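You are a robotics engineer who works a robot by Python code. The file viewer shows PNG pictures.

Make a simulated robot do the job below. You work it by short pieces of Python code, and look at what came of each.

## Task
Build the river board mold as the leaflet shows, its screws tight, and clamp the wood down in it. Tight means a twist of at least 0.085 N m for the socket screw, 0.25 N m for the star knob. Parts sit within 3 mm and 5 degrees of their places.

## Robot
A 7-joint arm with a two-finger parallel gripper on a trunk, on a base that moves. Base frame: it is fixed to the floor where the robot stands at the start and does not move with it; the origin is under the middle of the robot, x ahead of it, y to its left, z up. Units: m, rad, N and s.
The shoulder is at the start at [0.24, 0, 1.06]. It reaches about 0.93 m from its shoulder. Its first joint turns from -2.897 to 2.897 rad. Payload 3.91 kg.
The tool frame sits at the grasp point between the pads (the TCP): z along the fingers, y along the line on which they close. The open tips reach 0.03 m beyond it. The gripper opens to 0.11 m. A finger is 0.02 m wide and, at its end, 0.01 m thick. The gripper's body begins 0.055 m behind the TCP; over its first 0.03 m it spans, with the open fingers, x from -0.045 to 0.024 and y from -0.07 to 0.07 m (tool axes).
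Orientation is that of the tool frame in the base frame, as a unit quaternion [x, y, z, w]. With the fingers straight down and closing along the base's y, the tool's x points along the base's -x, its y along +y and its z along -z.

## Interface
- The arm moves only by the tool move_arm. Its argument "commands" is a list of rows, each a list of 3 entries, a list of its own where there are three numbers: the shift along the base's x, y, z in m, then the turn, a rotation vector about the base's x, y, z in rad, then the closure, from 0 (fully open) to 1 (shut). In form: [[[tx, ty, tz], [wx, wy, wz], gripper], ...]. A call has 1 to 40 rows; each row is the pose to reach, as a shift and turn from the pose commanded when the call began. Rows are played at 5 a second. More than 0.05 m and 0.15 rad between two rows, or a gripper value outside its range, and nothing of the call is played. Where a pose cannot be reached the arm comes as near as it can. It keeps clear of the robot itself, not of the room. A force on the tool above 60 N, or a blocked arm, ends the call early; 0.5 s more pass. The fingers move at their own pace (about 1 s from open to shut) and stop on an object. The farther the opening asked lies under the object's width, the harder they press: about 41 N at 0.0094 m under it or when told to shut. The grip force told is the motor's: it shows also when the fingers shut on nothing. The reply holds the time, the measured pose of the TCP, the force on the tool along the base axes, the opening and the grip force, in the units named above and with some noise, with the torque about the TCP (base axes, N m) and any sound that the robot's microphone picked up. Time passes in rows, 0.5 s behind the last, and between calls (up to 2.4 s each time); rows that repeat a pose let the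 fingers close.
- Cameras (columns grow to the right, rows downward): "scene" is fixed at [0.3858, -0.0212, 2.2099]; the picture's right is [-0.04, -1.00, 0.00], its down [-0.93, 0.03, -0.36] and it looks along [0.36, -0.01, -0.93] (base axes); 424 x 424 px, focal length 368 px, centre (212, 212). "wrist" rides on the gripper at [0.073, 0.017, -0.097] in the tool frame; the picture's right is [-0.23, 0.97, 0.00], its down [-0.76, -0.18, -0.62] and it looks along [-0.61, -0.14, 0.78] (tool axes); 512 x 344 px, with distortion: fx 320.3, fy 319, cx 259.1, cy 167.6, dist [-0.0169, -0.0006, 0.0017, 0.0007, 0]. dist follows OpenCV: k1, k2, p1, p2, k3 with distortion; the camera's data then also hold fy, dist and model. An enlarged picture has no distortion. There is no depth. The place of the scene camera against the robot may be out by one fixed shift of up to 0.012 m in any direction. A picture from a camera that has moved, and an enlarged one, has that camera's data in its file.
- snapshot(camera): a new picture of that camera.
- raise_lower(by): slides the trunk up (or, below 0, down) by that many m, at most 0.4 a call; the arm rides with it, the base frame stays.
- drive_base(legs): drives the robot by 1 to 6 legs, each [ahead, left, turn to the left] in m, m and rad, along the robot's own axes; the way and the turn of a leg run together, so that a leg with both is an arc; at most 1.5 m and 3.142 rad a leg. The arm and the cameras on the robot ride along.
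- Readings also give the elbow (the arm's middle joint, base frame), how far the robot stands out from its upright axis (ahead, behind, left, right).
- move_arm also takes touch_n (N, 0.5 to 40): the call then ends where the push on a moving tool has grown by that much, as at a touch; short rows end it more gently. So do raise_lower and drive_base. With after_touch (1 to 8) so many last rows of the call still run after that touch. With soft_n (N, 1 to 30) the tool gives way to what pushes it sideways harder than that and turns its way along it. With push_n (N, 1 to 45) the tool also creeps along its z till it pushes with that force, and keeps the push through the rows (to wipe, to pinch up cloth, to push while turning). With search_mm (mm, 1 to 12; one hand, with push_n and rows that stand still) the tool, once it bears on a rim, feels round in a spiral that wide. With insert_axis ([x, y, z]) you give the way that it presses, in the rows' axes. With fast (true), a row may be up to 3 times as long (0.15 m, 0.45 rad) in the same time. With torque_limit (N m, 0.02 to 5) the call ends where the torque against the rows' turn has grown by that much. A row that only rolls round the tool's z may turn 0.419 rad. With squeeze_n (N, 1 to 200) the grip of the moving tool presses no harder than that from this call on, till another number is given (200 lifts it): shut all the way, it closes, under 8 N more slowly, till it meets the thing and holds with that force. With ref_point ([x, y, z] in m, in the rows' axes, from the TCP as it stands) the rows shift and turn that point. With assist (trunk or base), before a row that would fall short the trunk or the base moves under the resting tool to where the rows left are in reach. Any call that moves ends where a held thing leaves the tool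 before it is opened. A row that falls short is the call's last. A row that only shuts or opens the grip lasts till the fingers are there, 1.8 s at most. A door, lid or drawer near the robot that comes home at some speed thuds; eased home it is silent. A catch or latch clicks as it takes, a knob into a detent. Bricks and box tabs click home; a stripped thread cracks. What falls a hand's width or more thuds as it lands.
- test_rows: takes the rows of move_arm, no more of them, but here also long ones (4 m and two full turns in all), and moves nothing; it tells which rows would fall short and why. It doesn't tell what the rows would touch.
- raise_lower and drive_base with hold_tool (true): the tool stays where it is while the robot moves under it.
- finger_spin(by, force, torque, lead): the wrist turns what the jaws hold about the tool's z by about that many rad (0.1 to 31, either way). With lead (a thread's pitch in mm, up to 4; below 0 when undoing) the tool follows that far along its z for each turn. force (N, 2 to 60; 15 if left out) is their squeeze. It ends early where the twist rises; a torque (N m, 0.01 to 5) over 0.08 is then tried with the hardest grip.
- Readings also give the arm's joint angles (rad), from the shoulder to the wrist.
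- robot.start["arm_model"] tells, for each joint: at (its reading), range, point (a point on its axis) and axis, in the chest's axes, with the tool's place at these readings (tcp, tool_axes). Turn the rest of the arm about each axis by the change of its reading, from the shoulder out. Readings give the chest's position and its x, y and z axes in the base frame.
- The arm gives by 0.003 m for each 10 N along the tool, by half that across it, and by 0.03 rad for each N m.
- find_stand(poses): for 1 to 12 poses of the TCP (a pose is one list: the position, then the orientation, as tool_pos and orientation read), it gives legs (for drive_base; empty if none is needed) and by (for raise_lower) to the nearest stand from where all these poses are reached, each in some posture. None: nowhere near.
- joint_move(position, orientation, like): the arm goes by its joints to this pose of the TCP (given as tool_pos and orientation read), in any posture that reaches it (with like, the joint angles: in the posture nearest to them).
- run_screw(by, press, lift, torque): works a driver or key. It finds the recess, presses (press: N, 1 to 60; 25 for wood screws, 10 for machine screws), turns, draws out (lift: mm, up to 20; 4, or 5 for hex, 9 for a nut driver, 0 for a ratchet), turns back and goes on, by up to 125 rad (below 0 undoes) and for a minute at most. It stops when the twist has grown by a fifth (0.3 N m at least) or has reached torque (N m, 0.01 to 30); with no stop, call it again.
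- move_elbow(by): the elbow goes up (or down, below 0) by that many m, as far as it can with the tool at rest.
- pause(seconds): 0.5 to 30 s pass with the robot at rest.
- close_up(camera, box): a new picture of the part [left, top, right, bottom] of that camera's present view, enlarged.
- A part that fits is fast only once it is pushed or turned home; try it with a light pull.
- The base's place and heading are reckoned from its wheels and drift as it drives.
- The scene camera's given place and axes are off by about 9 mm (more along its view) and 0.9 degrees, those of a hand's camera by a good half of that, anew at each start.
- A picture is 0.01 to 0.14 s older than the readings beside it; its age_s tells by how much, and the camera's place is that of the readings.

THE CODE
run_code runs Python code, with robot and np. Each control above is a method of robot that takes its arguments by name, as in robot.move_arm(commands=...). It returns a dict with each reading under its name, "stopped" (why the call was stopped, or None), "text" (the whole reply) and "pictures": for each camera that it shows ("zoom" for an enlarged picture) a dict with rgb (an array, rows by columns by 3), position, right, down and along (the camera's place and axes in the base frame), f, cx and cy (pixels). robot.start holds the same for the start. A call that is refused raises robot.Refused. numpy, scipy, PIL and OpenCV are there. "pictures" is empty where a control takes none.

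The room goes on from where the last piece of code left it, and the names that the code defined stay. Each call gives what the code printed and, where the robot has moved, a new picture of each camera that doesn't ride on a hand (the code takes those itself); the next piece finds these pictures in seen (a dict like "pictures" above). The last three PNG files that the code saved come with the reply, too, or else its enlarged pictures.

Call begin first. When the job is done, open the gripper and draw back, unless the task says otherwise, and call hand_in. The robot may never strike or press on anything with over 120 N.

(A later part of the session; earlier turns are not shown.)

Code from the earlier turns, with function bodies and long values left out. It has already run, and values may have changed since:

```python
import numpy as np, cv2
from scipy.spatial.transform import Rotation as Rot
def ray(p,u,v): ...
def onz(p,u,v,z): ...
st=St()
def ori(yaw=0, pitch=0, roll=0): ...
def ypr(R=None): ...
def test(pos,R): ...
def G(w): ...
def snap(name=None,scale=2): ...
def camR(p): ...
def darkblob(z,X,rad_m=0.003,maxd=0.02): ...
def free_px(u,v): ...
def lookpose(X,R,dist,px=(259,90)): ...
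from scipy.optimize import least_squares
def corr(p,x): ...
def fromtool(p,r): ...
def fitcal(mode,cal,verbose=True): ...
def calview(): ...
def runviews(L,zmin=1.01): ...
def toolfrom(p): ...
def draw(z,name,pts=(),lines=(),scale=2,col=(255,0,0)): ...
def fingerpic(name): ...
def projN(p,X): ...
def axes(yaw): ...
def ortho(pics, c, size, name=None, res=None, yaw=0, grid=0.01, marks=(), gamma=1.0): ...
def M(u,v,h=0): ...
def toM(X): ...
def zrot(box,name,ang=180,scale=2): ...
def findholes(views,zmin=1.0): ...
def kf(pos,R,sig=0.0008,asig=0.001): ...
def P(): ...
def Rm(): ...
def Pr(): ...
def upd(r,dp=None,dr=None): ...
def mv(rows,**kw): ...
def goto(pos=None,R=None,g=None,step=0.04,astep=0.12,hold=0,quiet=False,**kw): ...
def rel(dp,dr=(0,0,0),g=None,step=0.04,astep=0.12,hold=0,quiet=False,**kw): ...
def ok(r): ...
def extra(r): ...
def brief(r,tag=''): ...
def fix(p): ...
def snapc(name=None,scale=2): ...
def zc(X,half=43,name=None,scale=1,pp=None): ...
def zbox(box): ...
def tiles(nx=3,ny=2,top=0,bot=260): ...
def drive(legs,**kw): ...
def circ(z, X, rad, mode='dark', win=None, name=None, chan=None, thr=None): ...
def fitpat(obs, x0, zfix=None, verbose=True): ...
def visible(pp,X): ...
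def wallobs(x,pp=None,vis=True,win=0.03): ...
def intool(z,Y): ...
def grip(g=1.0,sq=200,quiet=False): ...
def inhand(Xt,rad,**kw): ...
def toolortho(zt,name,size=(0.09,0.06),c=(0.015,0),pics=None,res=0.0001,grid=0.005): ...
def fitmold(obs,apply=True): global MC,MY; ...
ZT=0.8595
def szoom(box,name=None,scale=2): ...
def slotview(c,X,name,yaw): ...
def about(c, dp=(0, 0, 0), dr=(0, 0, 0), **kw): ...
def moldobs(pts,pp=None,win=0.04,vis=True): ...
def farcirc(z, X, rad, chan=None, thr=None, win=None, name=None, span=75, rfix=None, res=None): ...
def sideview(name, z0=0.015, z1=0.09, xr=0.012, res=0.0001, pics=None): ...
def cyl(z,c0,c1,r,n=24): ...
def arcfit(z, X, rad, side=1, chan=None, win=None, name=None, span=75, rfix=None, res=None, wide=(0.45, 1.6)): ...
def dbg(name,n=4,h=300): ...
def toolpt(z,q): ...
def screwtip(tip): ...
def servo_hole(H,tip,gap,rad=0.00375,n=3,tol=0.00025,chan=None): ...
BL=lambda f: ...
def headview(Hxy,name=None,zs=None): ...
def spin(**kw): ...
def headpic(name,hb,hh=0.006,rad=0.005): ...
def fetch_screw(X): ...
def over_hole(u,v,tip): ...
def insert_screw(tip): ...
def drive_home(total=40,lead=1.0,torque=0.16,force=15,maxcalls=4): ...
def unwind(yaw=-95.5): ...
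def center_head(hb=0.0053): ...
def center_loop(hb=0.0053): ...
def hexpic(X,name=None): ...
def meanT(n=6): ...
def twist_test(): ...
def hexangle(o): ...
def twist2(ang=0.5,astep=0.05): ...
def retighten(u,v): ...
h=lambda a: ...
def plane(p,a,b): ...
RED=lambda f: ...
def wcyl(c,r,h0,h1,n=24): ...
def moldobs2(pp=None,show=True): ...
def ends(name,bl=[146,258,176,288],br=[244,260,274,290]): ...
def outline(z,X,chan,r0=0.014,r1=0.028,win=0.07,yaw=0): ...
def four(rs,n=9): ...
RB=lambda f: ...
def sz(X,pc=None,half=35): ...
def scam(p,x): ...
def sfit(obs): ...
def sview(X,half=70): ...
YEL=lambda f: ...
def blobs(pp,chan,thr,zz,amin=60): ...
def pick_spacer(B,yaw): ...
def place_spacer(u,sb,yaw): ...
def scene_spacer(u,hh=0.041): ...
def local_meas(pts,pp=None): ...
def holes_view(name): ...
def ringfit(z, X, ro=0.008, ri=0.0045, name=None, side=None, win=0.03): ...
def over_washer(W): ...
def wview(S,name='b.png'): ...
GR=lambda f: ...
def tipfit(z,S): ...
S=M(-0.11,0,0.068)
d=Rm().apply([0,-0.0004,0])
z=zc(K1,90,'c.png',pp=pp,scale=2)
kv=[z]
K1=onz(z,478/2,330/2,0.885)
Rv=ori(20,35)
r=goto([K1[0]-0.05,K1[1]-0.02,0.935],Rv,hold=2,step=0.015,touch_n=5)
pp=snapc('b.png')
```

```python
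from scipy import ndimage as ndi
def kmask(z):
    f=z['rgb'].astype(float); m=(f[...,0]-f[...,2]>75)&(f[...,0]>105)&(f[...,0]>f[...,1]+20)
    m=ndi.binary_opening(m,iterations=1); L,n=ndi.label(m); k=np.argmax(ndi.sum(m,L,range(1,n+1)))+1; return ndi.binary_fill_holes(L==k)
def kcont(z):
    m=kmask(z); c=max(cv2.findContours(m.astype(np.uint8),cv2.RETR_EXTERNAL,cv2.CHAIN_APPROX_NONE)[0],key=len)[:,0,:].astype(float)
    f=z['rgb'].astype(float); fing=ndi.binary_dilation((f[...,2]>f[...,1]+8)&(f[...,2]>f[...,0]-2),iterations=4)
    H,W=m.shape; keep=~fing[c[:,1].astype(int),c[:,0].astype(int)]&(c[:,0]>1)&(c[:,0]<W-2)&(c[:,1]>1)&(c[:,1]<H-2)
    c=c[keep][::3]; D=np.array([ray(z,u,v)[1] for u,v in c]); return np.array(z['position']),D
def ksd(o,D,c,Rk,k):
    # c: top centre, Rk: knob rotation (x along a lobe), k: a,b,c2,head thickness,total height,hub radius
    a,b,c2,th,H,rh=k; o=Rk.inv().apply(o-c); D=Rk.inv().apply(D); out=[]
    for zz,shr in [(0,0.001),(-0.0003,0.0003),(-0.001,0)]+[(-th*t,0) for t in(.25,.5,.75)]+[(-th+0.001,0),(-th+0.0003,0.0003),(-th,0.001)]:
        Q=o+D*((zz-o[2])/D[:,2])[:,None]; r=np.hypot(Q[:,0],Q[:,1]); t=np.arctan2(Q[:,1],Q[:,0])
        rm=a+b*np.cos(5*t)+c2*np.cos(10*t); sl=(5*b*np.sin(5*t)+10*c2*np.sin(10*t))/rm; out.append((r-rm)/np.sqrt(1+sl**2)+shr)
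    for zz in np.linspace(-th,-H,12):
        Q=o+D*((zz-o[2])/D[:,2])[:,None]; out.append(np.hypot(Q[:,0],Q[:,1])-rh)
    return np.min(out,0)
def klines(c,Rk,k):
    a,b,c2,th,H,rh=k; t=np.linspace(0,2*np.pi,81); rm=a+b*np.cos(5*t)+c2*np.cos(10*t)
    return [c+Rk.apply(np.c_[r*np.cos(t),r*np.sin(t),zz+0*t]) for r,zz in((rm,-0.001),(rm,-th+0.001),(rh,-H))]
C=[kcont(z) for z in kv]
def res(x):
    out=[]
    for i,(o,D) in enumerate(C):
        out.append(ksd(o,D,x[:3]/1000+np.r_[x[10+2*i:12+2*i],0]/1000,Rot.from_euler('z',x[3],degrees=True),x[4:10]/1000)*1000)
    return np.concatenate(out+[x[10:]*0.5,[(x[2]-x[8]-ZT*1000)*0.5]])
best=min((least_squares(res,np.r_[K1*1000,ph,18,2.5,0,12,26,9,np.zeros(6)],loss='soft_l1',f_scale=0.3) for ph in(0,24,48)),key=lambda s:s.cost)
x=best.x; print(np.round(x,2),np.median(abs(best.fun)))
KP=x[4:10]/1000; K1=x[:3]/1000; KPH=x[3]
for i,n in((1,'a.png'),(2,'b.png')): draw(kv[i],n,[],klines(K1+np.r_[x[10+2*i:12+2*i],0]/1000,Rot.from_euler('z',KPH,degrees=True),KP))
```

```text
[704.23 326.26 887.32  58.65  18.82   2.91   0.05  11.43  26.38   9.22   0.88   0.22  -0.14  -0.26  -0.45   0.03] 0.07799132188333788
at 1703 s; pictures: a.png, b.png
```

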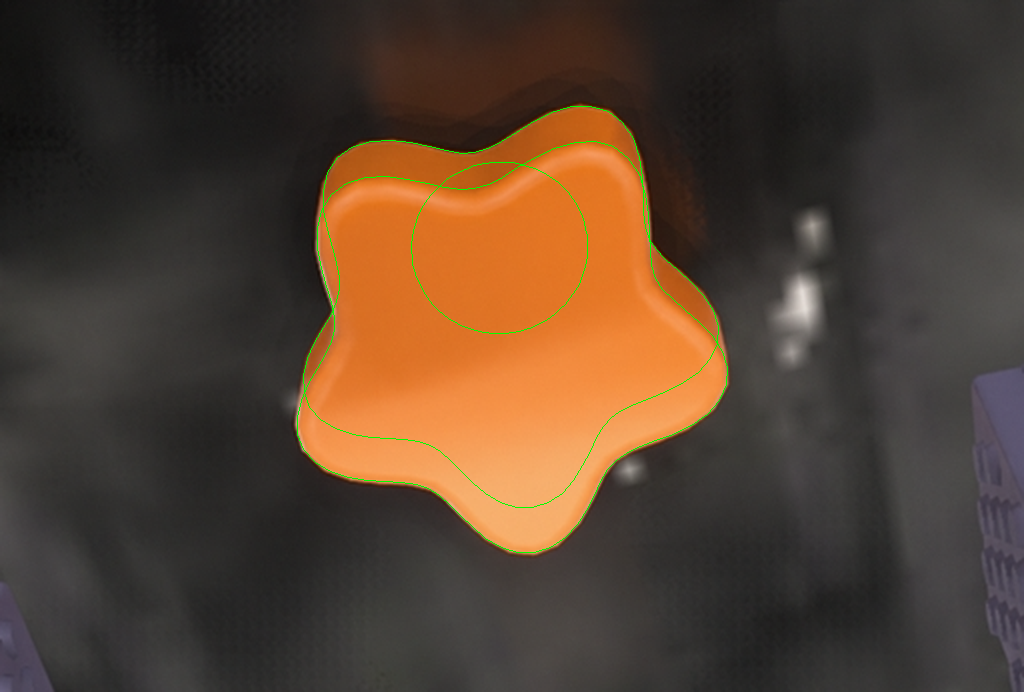

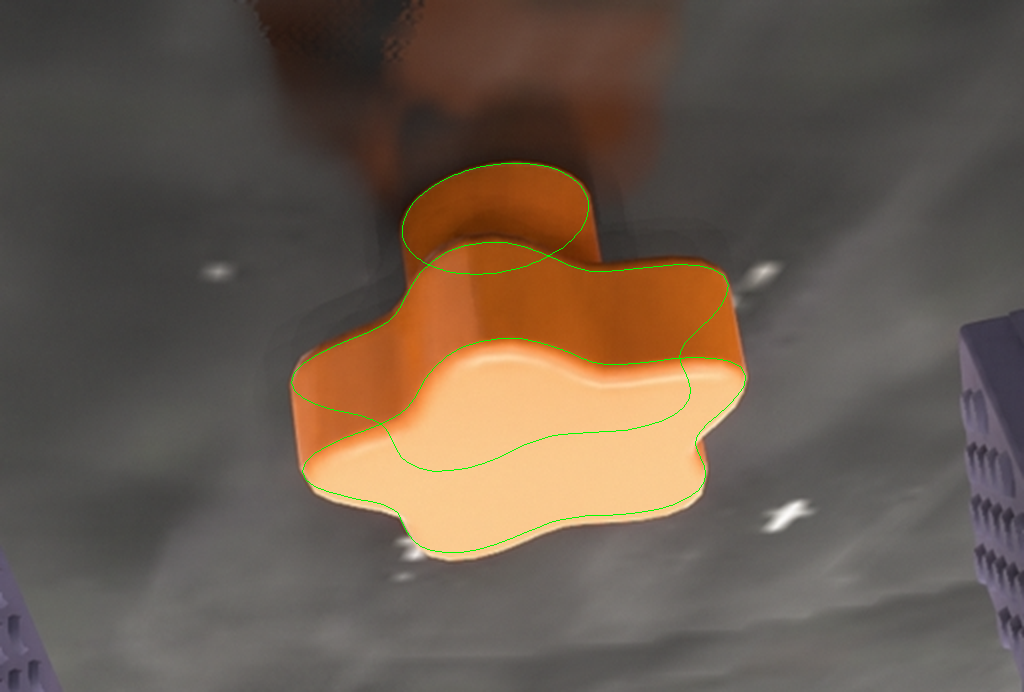

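```python
def kfit(z,c,ph,tilt=False,freez=False,name=None,R0=None):
    o,D=kcont(z); R0=R0 or Rot.identity()
    def RR(x): return Rot.from_rotvec(np.radians([x[4],x[5],0]))*R0*Rot.from_euler('z',x[3],degrees=True)
    def res(x): return np.r_[ksd(o,D,x[:3]/1000,RR(x),KP)*1000,(x[2]-c[2]*1000)*(0.05 if freez else 20),x[4:]*(0.05 if tilt else 30)]
    s=min((least_squares(res,np.r_[np.array(c)*1000,p,0,0],loss='soft_l1',f_scale=0.2) for p in(ph,ph+24,ph-24)),key=lambda s:s.cost); x=s.x
    if name: draw(z,name,[x[:3]/1000],klines(x[:3]/1000,RR(x),KP))
    print('knob',np.round(x,2),'in tool',np.round(intool(z,x[:3]/1000)*1000,2),'err',round(np.median(abs(s.fun)),3)); st.kR=RR(x); return x[:3]/1000,x[3]
r=goto([P()[0],P()[1],0.99],quiet=True)
yk=KPH-72; R=ori(yk)
r=goto([K1[0],K1[1],0.97],R,g=G(0.06),quiet=True)
r=goto([K1[0],K1[1],0.93],R,step=0.015,hold=2,quiet=True)
z=zc(K1,85); K1,KPH=kfit(z,K1,KPH); yk=KPH-72; R=ori(yk)
r=goto([K1[0],K1[1],K1[2]+0.012],R,step=0.006,hold=2,touch_n=3)
z=zc(K1,110); K1,KPH=kfit(z,K1,KPH,name='a.png')
```

```text
knob [704.02 325.87 887.32  58.52  -0.     0.  ] in tool [ 0.76 -0.24 42.76] err 0.057
 t 1709.2 pos [0.7039 0.3261 0.8991] ypr [-13.5  -0.    0. ] F [-0.9, 0.2, 0.4] T [-0.01, 0.0, 0.01] open 0.0596 gf 0.0  mean force: [-0.03, 0.09, -0.29]
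knob [704.45 325.67 887.31  58.75  -0.    -0.  ] in tool [-0.36 -0.48 12.04] err 0.077
at 1709 s; pictures: scene, a.png
```

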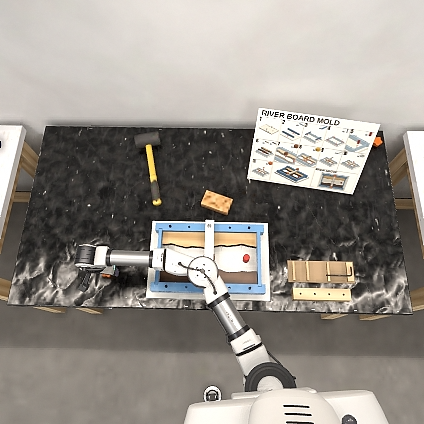

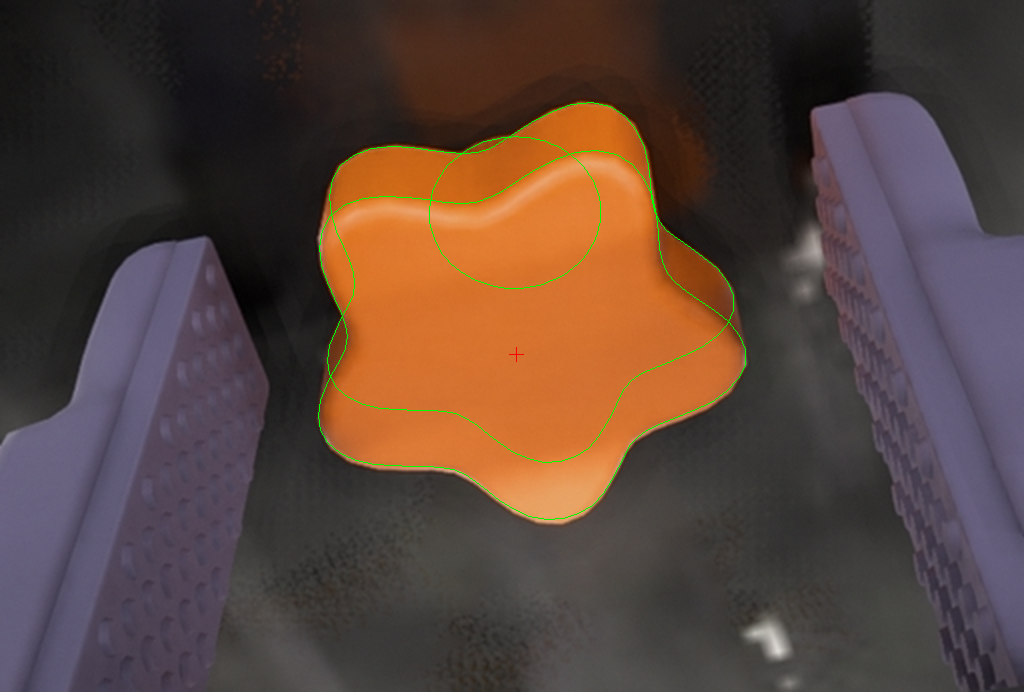

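```python
r=grip(G(0.047),7,quiet=True)
r=grip(1.0,7); r=grip(1.0,20)
r=rel([0,0,0.015],step=0.003,hold=3)
pp=snapc(); c=toolpt(pp,[0,0,0.012]); z=zc(c,110,pp=pp); c,ph=kfit(z,c,KPH,tilt=True,freez=False,name='a.png'); Kq=intool(z,c); Kqr=z['R'].inv()*st.kR
```

```text
t 1712.6 pos [0.7039 0.3264 0.899 ] ypr [-13.55   0.03  -0.03] F [0.2, -0.1, 0.1] T [0.0, -0.03, 0.02] open 0.0413 gf 15.6  mean force: [0.09, 0.01, -0.25]
 t 1713.3 pos [0.7039 0.3264 0.899 ] ypr [-13.55   0.03  -0.03] F [0.1, 0.4, 1.0] T [-0.01, 0.0, 0.02] open 0.0408 gf 19.5  mean force: [-0.02, 0.12, 0.33]
 t 1715.0 pos [0.7039 0.3262 0.9137] ypr [-13.55   0.02  -0.02] F [0.1, 0.3, -0.1] T [-0.04, 0.02, 0.01] open 0.0408 gf 20.1  mean force: [0.29, 0.07, -0.14]
knob [704.38 326.5  901.94  58.66  -0.14   0.16] in tool [-0.52  0.15 12.  ] err 0.087
at 1715 s; pictures: scene, a.png
```

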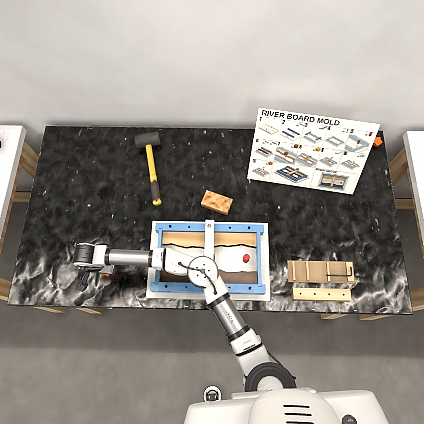

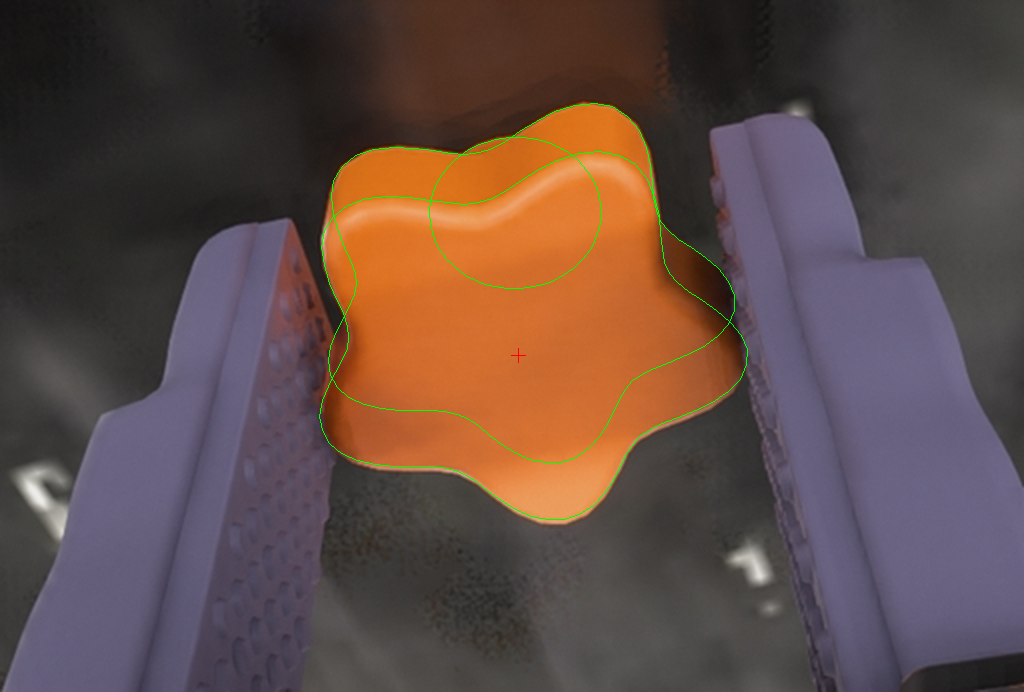

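```python
S=M(0.11,0,0.068); R=ori(-20)
HB=Kq+[0,0,KP[4]]
T=S-R.apply([Kq[0],Kq[1],0])
r=goto([P()[0],P()[1],1.04],step=0.02,quiet=True)
if ok(r): r=goto([T[0],T[1],1.04],R,step=0.03,quiet=True)
if ok(r): r=goto([T[0],T[1],1.007],R,step=0.008,hold=3)
def kview(S,name='b.png',half=60):
    pp=snapc(); z=zc(S-[0,0,0.006],half,pp=pp)
    draw(z,name,[toolpt(z,HB),S],klines(toolpt(z,Kq),z['R']*Kqr,KP)+wcyl(S,0.003,0,0)+wcyl(S,0.004,-0.001,-0.013)+wcyl(S,0.008,-0.013,-0.013)); print('stud-hub in tool',np.round((intool(z,S)-HB)*1000,2)); return z
z=kview(S); pp=snapc('a.png')
```

```text
t 1721.9 pos [ 0.82   -0.0606  1.0072] ypr [-19.97   0.03   0.04] F [0.3, 0.7, -0.4] T [-0.03, -0.02, 0.0] open 0.0408 gf 19.7  mean force: [0.14, -0.51, -0.21]
stud-hub in tool [ 0.11  0.49 20.9 ]
at 1722 s; pictures: scene, b.png, a.png
```

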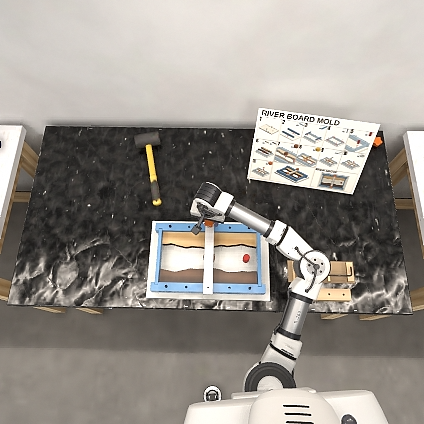

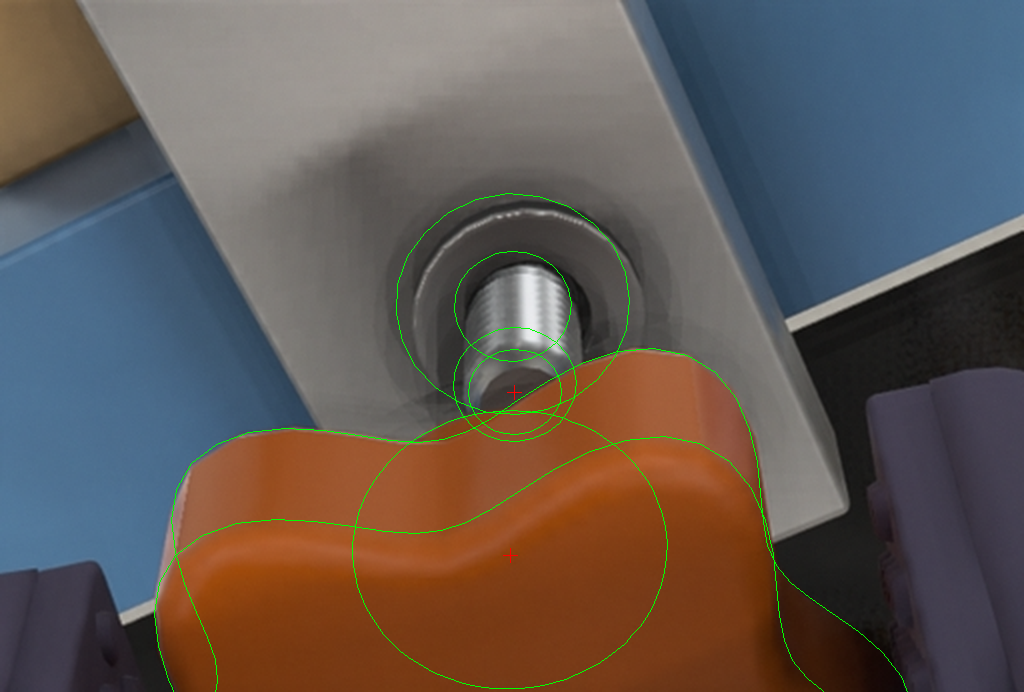

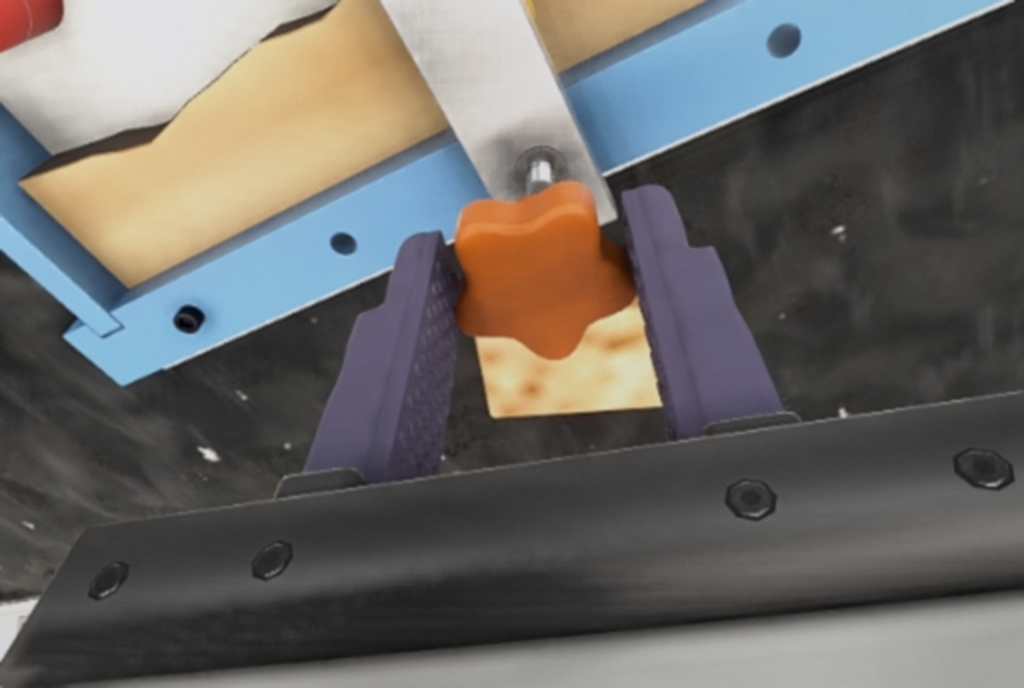

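```python
St=onz(z,522/2,407/2,S[2]); Wt=onz(z,528/2,321/2,S[2]-0.013); print(np.round((St-S)*1000,2),np.round((Wt-St)*1000,2))
def kview(St,Wt,name='b.png',half=50):
    pp=snapc(); z=zc(St-[0,0,0.008],half,pp=pp)
    draw(z,name,[toolpt(z,HB),St],klines(toolpt(z,Kq),z['R']*Kqr,KP)+wcyl(St,0.003,0,0)+wcyl(St,0.004,-0.001,-0.013)+wcyl(Wt,0.008,0,0)); print('stud-hub in tool',np.round((intool(z,St)-HB)*1000,2)); return z
draw(z,'a.png',[St],wcyl(St,0.003,0,0)+wcyl(St,0.004,-0.001,-0.013)+wcyl(Wt,0.008,0,0))
d=St-toolpt(z,HB); r=rel([d[0],d[1],-0.012],step=0.003,hold=3,touch_n=2)
z=kview(St,Wt)
```

```text
[ 1.17 -0.15  0.  ] [  0.31   0.49 -13.  ]
 t 1723.7 pos [ 0.8212 -0.0604  0.9955] ypr [-19.97   0.07   0.07] F [0.2, -0.5, -0.5] T [-0.03, -0.02, -0.03] open 0.0408 gf 19.9  mean force: [0.09, -0.11, -0.24]
stud-hub in tool [-0.26  0.08  8.83]
at 1724 s; pictures: scene, a.png, b.png
```

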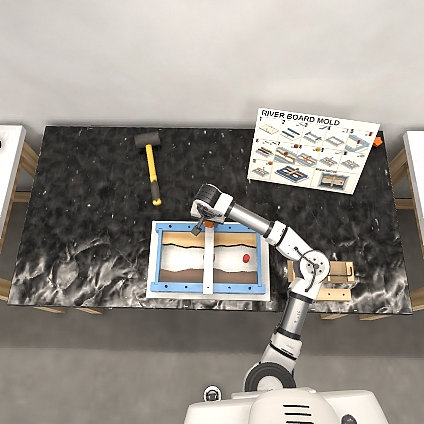

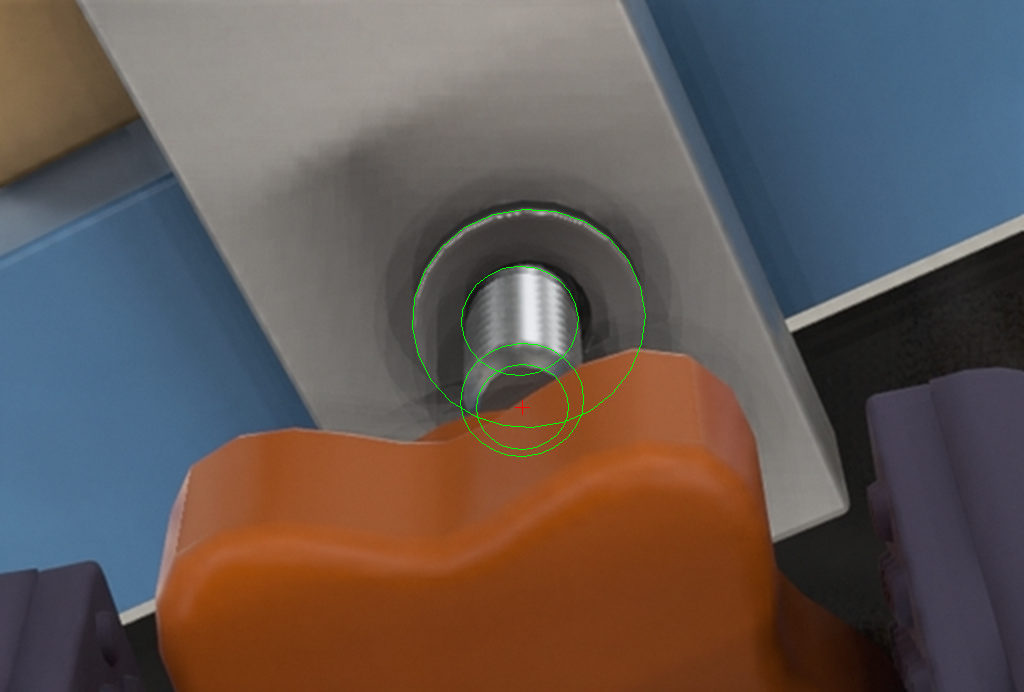

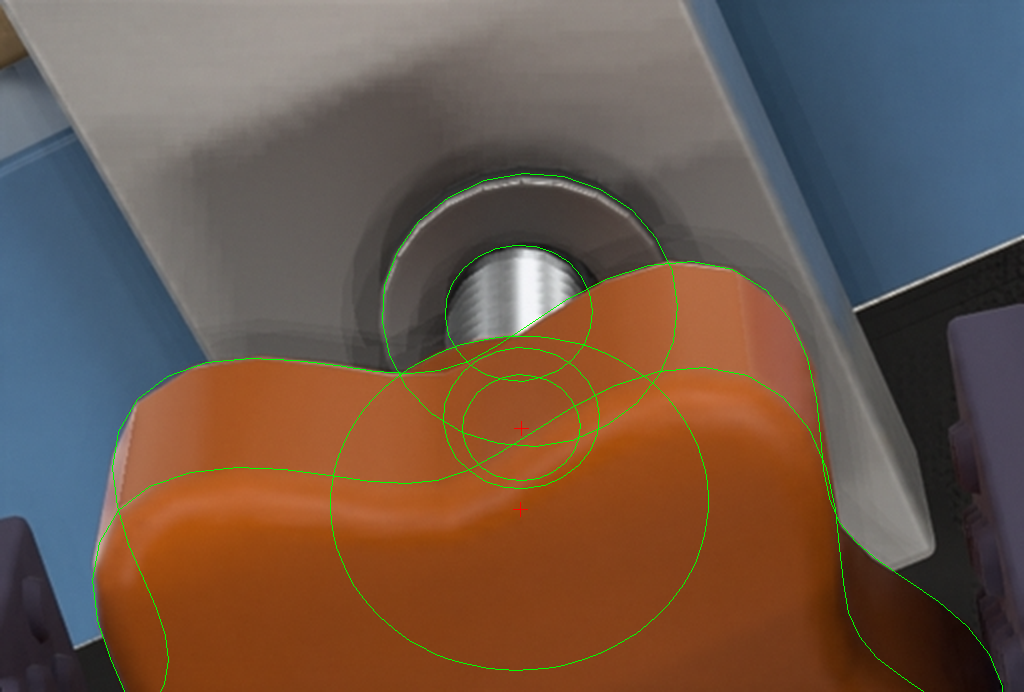

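```python
d=St-toolpt(z,HB); r=rel([d[0],d[1],-0.007],step=0.002,hold=2,touch_n=2)
z=kview(St,Wt,'a.png')
r=rel([0,0,-0.008],step=0.0007,hold=2,touch_n=2.5)
z=kview(St,Wt)
```

```text
t 1725.1 pos [ 0.8215 -0.0605  0.9887] ypr [-19.97   0.07   0.09] F [0.9, -0.2, -0.1] T [0.0, 0.03, 0.0] open 0.0408 gf 19.8  mean force: [-0.07, -0.3, -0.21]
stud-hub in tool [ 0.32 -0.14  1.86]
 t 1726.9 pos [ 0.8218 -0.0607  0.9853] ypr [-19.92   0.09   0.13] F [-0.6, 0.0, -1.0] T [-0.03, 0.04, 0.01] open 0.0408 gf 19.7 STOP stopped in row 7: the force on the tool changed by as much as was asked; the commanded pose now lies on the row's line, as far along as the tool got
stud-hub in tool [ 0.5   0.48 -1.  ]
at 1727 s; pictures: scene, a.png, b.png
```

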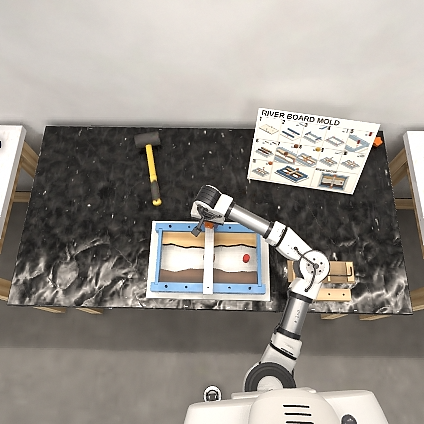

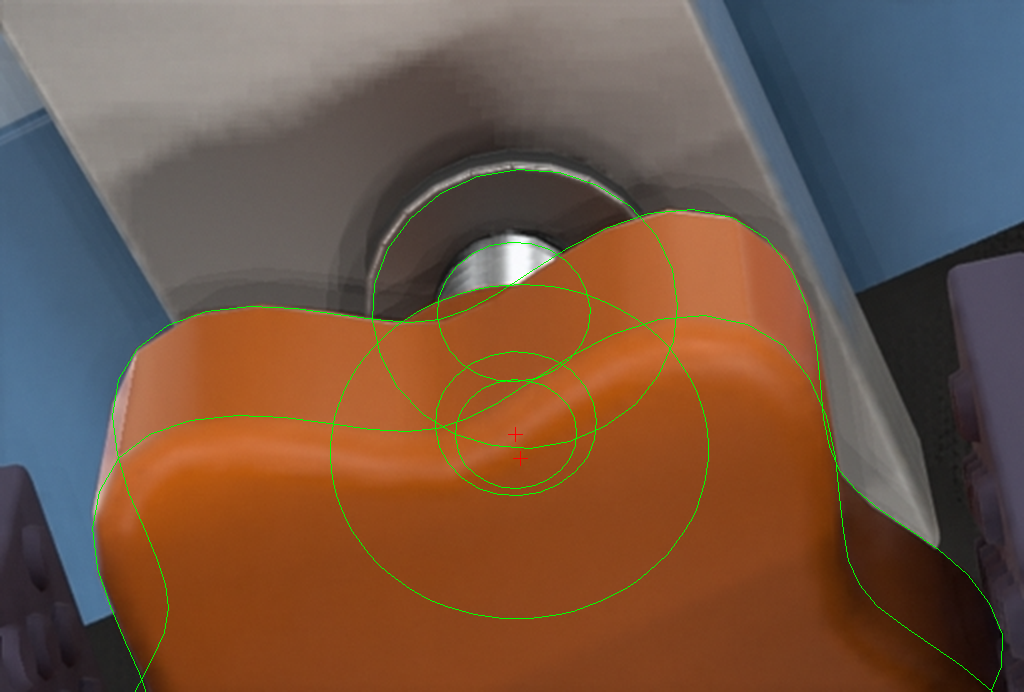

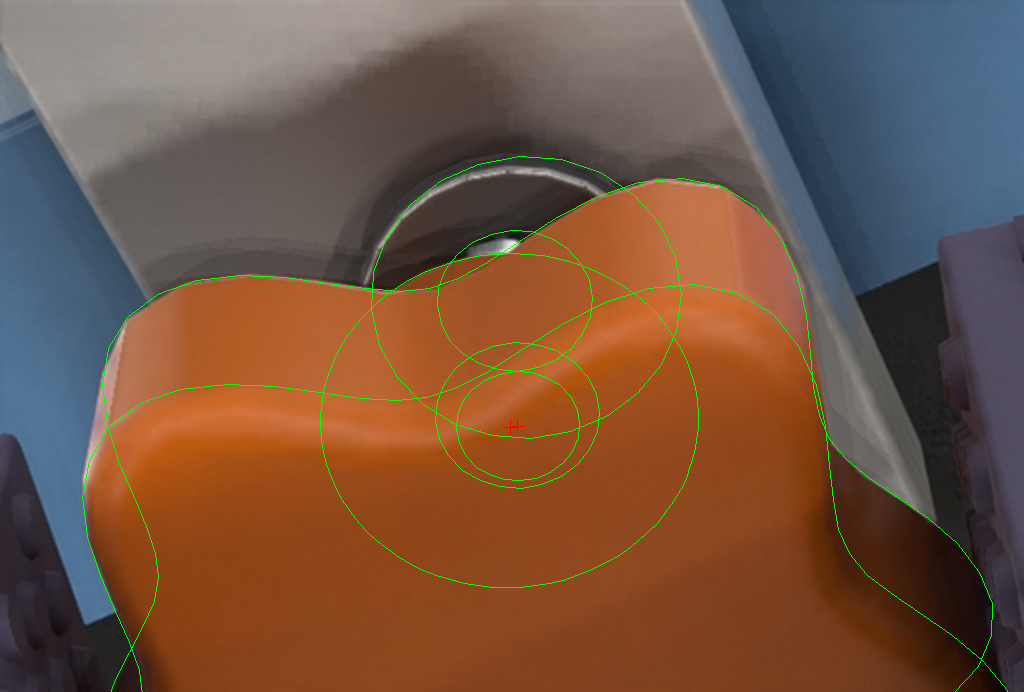

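```python
print(st.r['joint angles'], [j['range'] for j in robot.start['arm_model']['joints']][-1] if 'joints' in robot.start['arm_model'] else '')
r=mv([[[0,0,0],[0,0,0],1.0]]*6,push_n=4); brief(r)
z=kview(St,Wt,'a.png')
```

```text
[0.579, 1.761, -1.449, 1.578, -1.379, 1.688, -1.803] 
 t 1728.3 pos [ 0.8208 -0.0605  0.9791] ypr [-19.92   0.     0.  ] F [-2.8, 0.2, 4.3] T [0.0, 0.07, 0.02] open 0.0408 gf 20.5  mean force: [-0.46, 0.06, 0.59]
stud-hub in tool [-0.23  0.99 -7.47]
at 1728 s; pictures: scene, a.png
```

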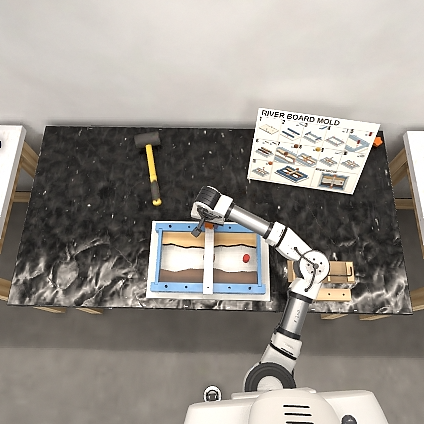

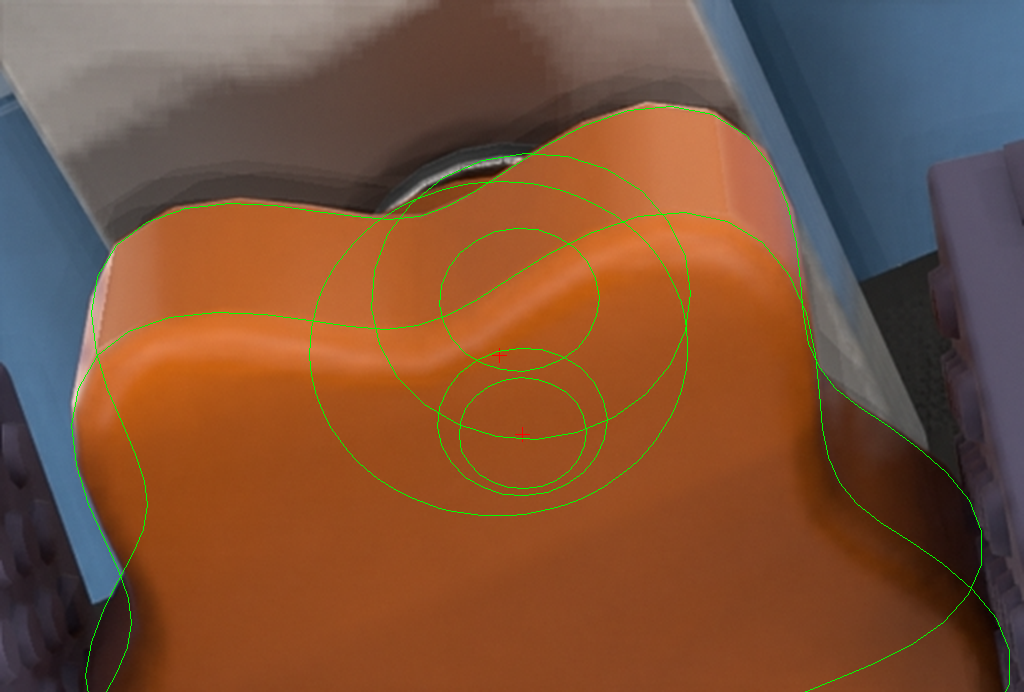

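```python
r=mv([[[0,0,0],[0,0,0],1.0]]*4,push_n=4); brief(r)
def kturn(deg,push=4,tl=0.15,astep=0.14,off=None,**kw):
    off=Rm().apply([Kq[0],Kq[1],0]) if off is None else off
    n=int(np.ceil(abs(np.radians(deg))/astep)); rows=[]; ax=Rm().apply([0,0,1])
    for i in range(1,n+1):
        a=np.radians(deg)*i/n; Rr=Rot.from_rotvec(ax*a); w=ax*a
        rows.append([list(map(float,off-Rr.apply(off))),list(map(float,w)),st.g])
    if push: kw['push_n']=push
    r=mv(rows,torque_limit=tl,**kw); brief(r); print('j7',r['joint angles'][6]); return r
r=kturn(175)
z=kview(St,Wt,'a.png',half=90)
```

```text
t 1729.4 pos [ 0.8209 -0.0614  0.9794] ypr [-19.97   0.    -0.04] F [-3.0, 0.6, 2.1] T [-0.05, 0.04, -0.02] open 0.0408 gf 19.8  mean force: [-2.35, 0.44, 4.01]
 t 1734.2 pos [ 0.822  -0.0604  0.98  ] ypr [165.52   0.24  -0.08] F [-1.6, -0.4, 4.4] T [-0.06, -0.04, 0.04] open 0.0408 gf 19.3  
j7 1.182
stud-hub in tool [ 0.9  -0.23 -7.03]
at 1734 s; pictures: scene, a.png
```

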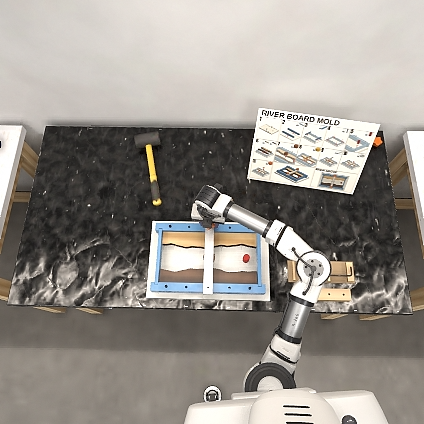

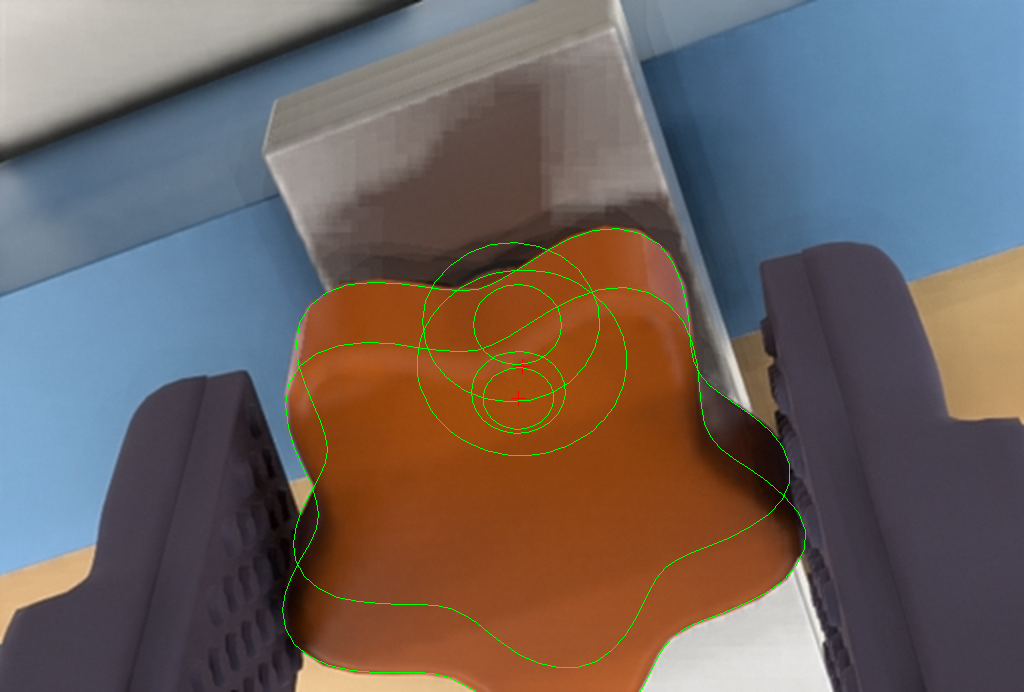

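```python
r=kturn(72)
def kback(yaw=-20):
    global Kc,KPH,Kq
    r=mv([[[0,0,0],[0,0,0],G(0.056)]]*3,squeeze_n=20)
    y0=ypr()[0]; d=(yaw-y0)%360
    n=int(np.ceil(np.radians(d)/0.4)); ax=np.array([0,0,1.0])
    # turn back counter-clockwise with open jaws
    for part in np.array_split(np.arange(1,n+1),2):
        if len(part)==0: continue
        rows=[[[0,0,0],list(map(float,ax*np.radians(d)/n*(i+1))),st.g] for i in range(len(part))]
        r=mv(rows)
        if not ok(r): brief(r); return False
    return True
def klook(name=None):
    global Kc,KPH
    r=mv([[[0,0,0],[0,0,0],st.g]]*2)
    pp=snapc(); z=zc(toolpt(pp,[0,0,0.014]),110,pp=pp); c=toolpt(z,[0,0,0.012]); 
    Kc,KPH=kfit(z,c,ypr()[0],freez=True,name=name); return z
kback(-20); z=klook('a.png'); brief(st.r)
```

```text
t 1736.4 pos [ 0.8216 -0.0608  0.9797] ypr [93.56  0.09  0.24] F [-3.6, 0.2, 4.6] T [-0.03, 0.04, 0.03] open 0.0408 gf 20.0  
j7 2.377
knob [818.03 -57.83 975.37 -48.62  -0.    -0.  ] in tool [4.57 1.8  1.88] err 2.246
 t 1742.0 pos [ 0.8217 -0.0611  0.9772] ypr [-20.4   -0.05   0.43] F [0.3, 0.3, 0.7] T [0.01, 0.02, 0.03] open 0.056 gf 0.0  mean force: [-0.04, 0.1, -0.32]
at 1742 s; pictures: scene, a.png
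```

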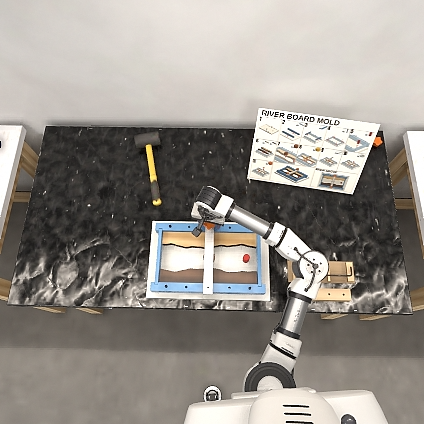

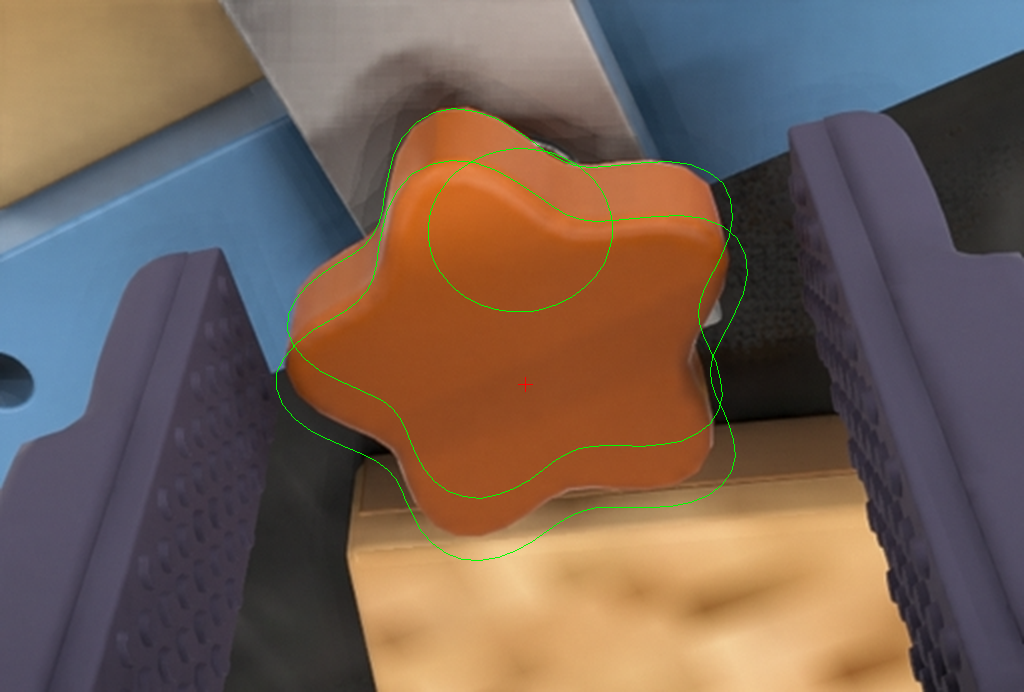

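```python
def kmask(z):
    f=z['rgb'].astype(float); m=(f[...,0]-f[...,2]>55)&(f[...,0]>70)&(f[...,1]<st.gr*f[...,0])
    m=ndi.binary_opening(m,iterations=2); L,n=ndi.label(m); k=np.argmax(ndi.sum(m,L,range(1,n+1)))+1; return ndi.binary_fill_holes(L==k)
st.gr=0.66
Kc,KPH=kfit(z,toolpt(z,[0,0,0.012]),ypr()[0],freez=True,name='a.png'); print(toM(Kc))
```

```text
knob [821.7  -60.67 966.01 -50.47  -0.    -0.  ] in tool [ 0.13  0.35 11.22] err 0.158
[ 0.1109 -0.0001  0.0855]
at 1742 s; pictures: a.png
```

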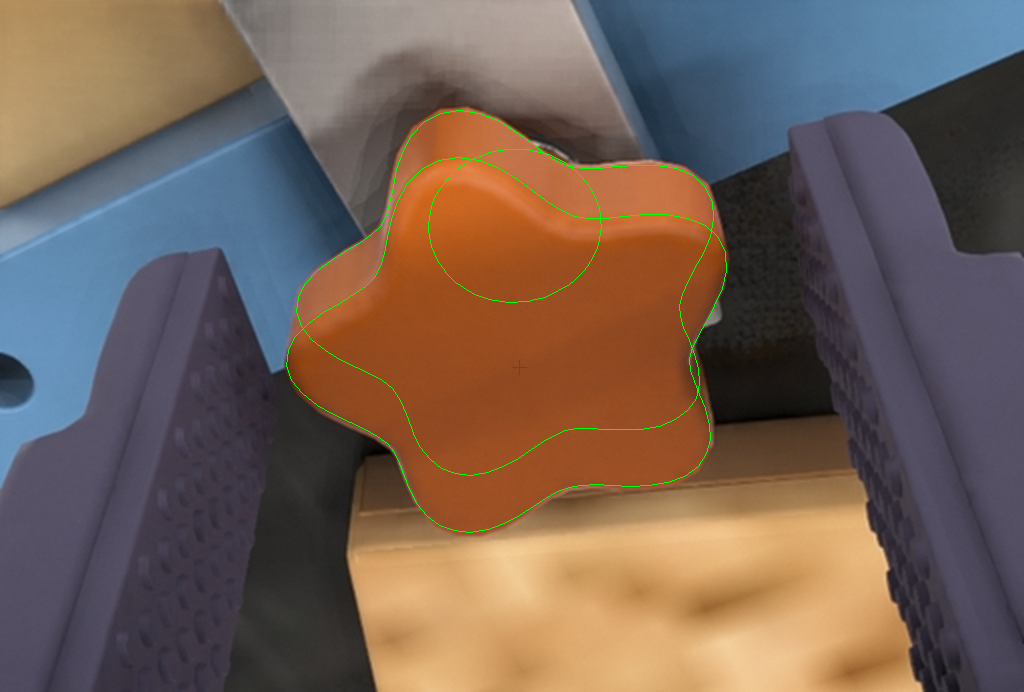

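```python
def kstroke(deg=252,tl=0.12,sq=20,push=3,y0=-18,dz=0.012):
    global Kq
    yaw=KPH+36*np.round((y0-KPH)/36)
    r=goto([Kc[0],Kc[1],P()[2]],ori(yaw),hold=2,quiet=True)
    r=grip(G(0.046),7,quiet=True); r=grip(1.0,sq)
    Kq=np.array([0,0,dz])
    return kturn(deg,push=push,tl=tl,off=np.zeros(3))
for i in range(3):
    r=kstroke(deg=234 if False else 252)
    stop=r['stopped']
    kback(-18); z=klook('a.png'); print('M',np.round(toM(Kc)*1000,1),'tool z',P()[2])
    if stop: break
```

```text
t 1745.7 pos [ 0.8217 -0.0606  0.9771] ypr [-14.45  -0.07  -0.01] F [0.7, 0.3, 0.7] T [-0.01, 0.0, 0.04] open 0.0406 gf 17.4  mean force: [-0.04, 0.17, -0.03]
 t 1752.6 pos [ 0.8202 -0.0595  0.9754] ypr [93.65  0.41  0.07] F [-0.5, 1.7, 2.9] T [-0.08, 0.0, 0.03] open 0.0406 gf 18.1  
j7 2.416
knob [821.31 -61.03 964.57 -13.86   0.    -0.  ] in tool [ 0.2  -0.26  9.87] err 0.16
M [110.6  -0.5  84.1] tool z 0.974431355630278
 t 1761.3 pos [ 0.8217 -0.0607  0.9742] ypr [-13.65  -0.01   0.08] F [-0.2, -0.7, -0.6] T [-0.02, -0.01, -0.02] open 0.0411 gf 20.8  mean force: [-0.23, -0.34, 0.04]
 t 1768.1 pos [ 0.8204 -0.0594  0.973 ] ypr [94.3   0.32 -0.01] F [-2.2, 1.8, 3.5] T [-0.02, -0.06, 0.08] open 0.0411 gf 20.3  
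j7 2.414
knob [821.87 -61.08 963.81  21.75  -0.    -0.  ] in tool [-0.3   0.07  8.87] err 0.122
M [111.1  -0.5  83.3] tool z 0.9726838415470835
 t 1777.0 pos [ 0.8217 -0.0612  0.9726] ypr [-14.2    0.02  -0.16] F [0.2, 0.0, 0.5] T [0.04, 0.0, 0.01] open 0.0408 gf 18.6  mean force: [0.17, -0.05, -0.12]
 t 1783.9 pos [ 0.8206 -0.059   0.9714] ypr [93.89 -0.24  0.09] F [-3.0, 3.0, 2.4] T [-0.02, 0.0, 0.05] open 0.0408 gf 18.6  
j7 2.417
knob [821.91 -60.85 963.05 -13.88   0.    -0.  ] in tool [-0.68  0.1   8.3 ] err 0.146
M [111.2  -0.2  82.6] tool z 0.9713513512347962
at 1789 s; pictures: scene, a.png
```

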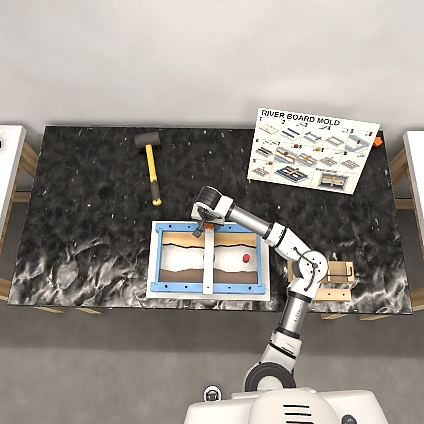

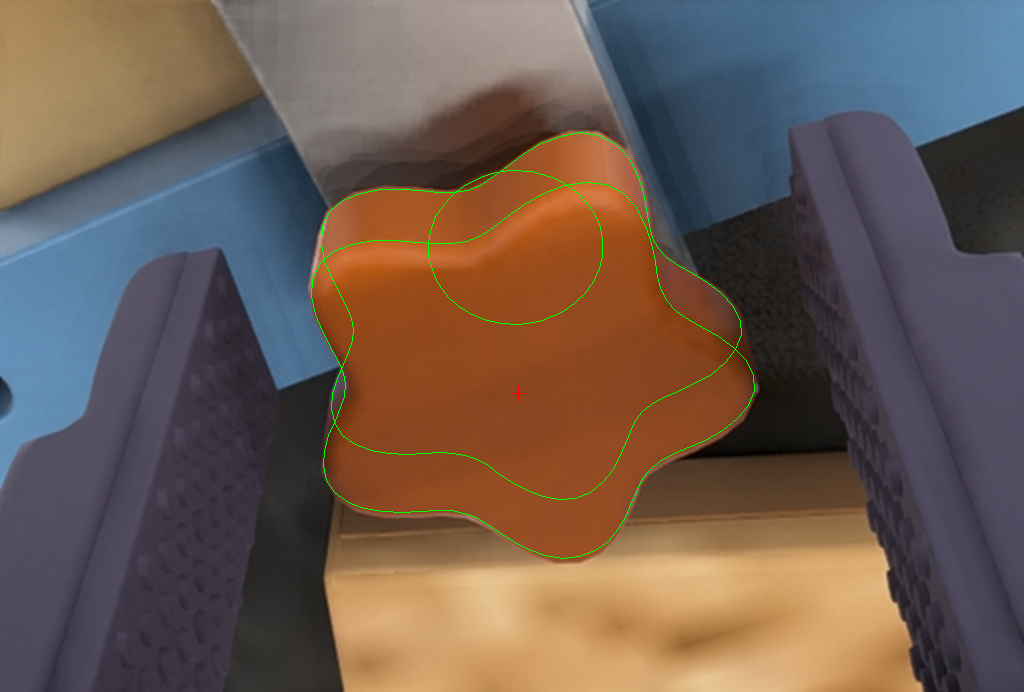

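```python
def kstroke(deg=252,tl=0.12,sq=20,push=3,y0=-18,dz=0.012):
    global Kq
    yaw=KPH+36*np.round((y0-KPH)/36)
    r=goto([Kc[0],Kc[1],Kc[2]+0.013],ori(yaw),hold=2,quiet=True)
    r=grip(G(0.046),7,quiet=True); r=grip(1.0,sq)
    Kq=np.array([0,0,dz]); st.y0=ypr()[0]
    r=kturn(deg,push=push,tl=tl,off=np.zeros(3)); print('turned',(st.y0-ypr()[0])%360); return r
for i in range(4):
    r=kstroke()
    stop=r['stopped']
    kback(-18); z=klook('a.png'); print('M',np.round(toM(Kc)*1000,1),'tool z',P()[2])
    if stop: break
```

```text
t 1792.6 pos [ 0.8216 -0.0607  0.976 ] ypr [-13.89   0.15   0.1 ] F [-0.1, -0.3, -0.7] T [-0.01, -0.04, 0.02] open 0.0406 gf 17.8  mean force: [-0.13, -0.42, 0.06]
 t 1799.5 pos [ 0.8211 -0.0594  0.9743] ypr [93.97 -0.33 -0.15] F [-0.7, 0.6, 5.0] T [0.01, 0.28, 0.04] open 0.0409 gf 17.1  
j7 2.423
turned 252.13729404105618
knob [821.38 -60.88 961.34 -49.97   0.    -0.  ] in tool [-0.07 -0.47 11.18] err 0.154
M [110.6  -0.3  80.8] tool z 0.9725193263371745
 t 1808.2 pos [ 0.822  -0.0608  0.9743] ypr [-14.16   0.15   0.1 ] F [-0.9, -2.6, 0.6] T [0.0, -0.05, 0.04] open 0.041 gf 18.8  mean force: [-0.44, -1.45, 0.17]
 t 1815.1 pos [ 0.8212 -0.0601  0.9734] ypr [94.13 -0.32  0.01] F [-3.1, -0.6, 3.5] T [0.01, 0.05, 0.05] open 0.041 gf 18.0  
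j7 2.412
turned 251.706808864006
knob [821.92 -61.57 960.36 -12.85  -0.    -0.  ] in tool [-0.01 -0.89 12.02] err 0.148
M [111.3  -1.   79.9] tool z 0.972371495496033
 t 1823.7 pos [ 0.8222 -0.0606  0.9734] ypr [-12.77  -0.09  -0.01] F [3.1, 0.6, -0.1] T [-0.03, -0.01, 0.0] open 0.0409 gf 17.5  mean force: [2.37, 0.65, 0.25]
 t 1830.8 pos [ 0.82   -0.0603  0.9739] ypr [160.66   0.13  -0.09] F [0.8, 0.9, -0.4] T [0.02, -0.02, -0.06] open 0.0409 gf 17.7 STOP stopped in row 25: the torque grew by the amount asked; the commanded pose is now the measured one
j7 1.3
turned 186.56986673260218
knob [821.77 -60.85 960.44  16.74  -0.    -0.  ] in tool [-1.04  0.78 12.24] err 0.163
M [111.   -0.3  79.9] tool z 0.9726834677348797
at 1835 s; pictures: scene, a.png
```

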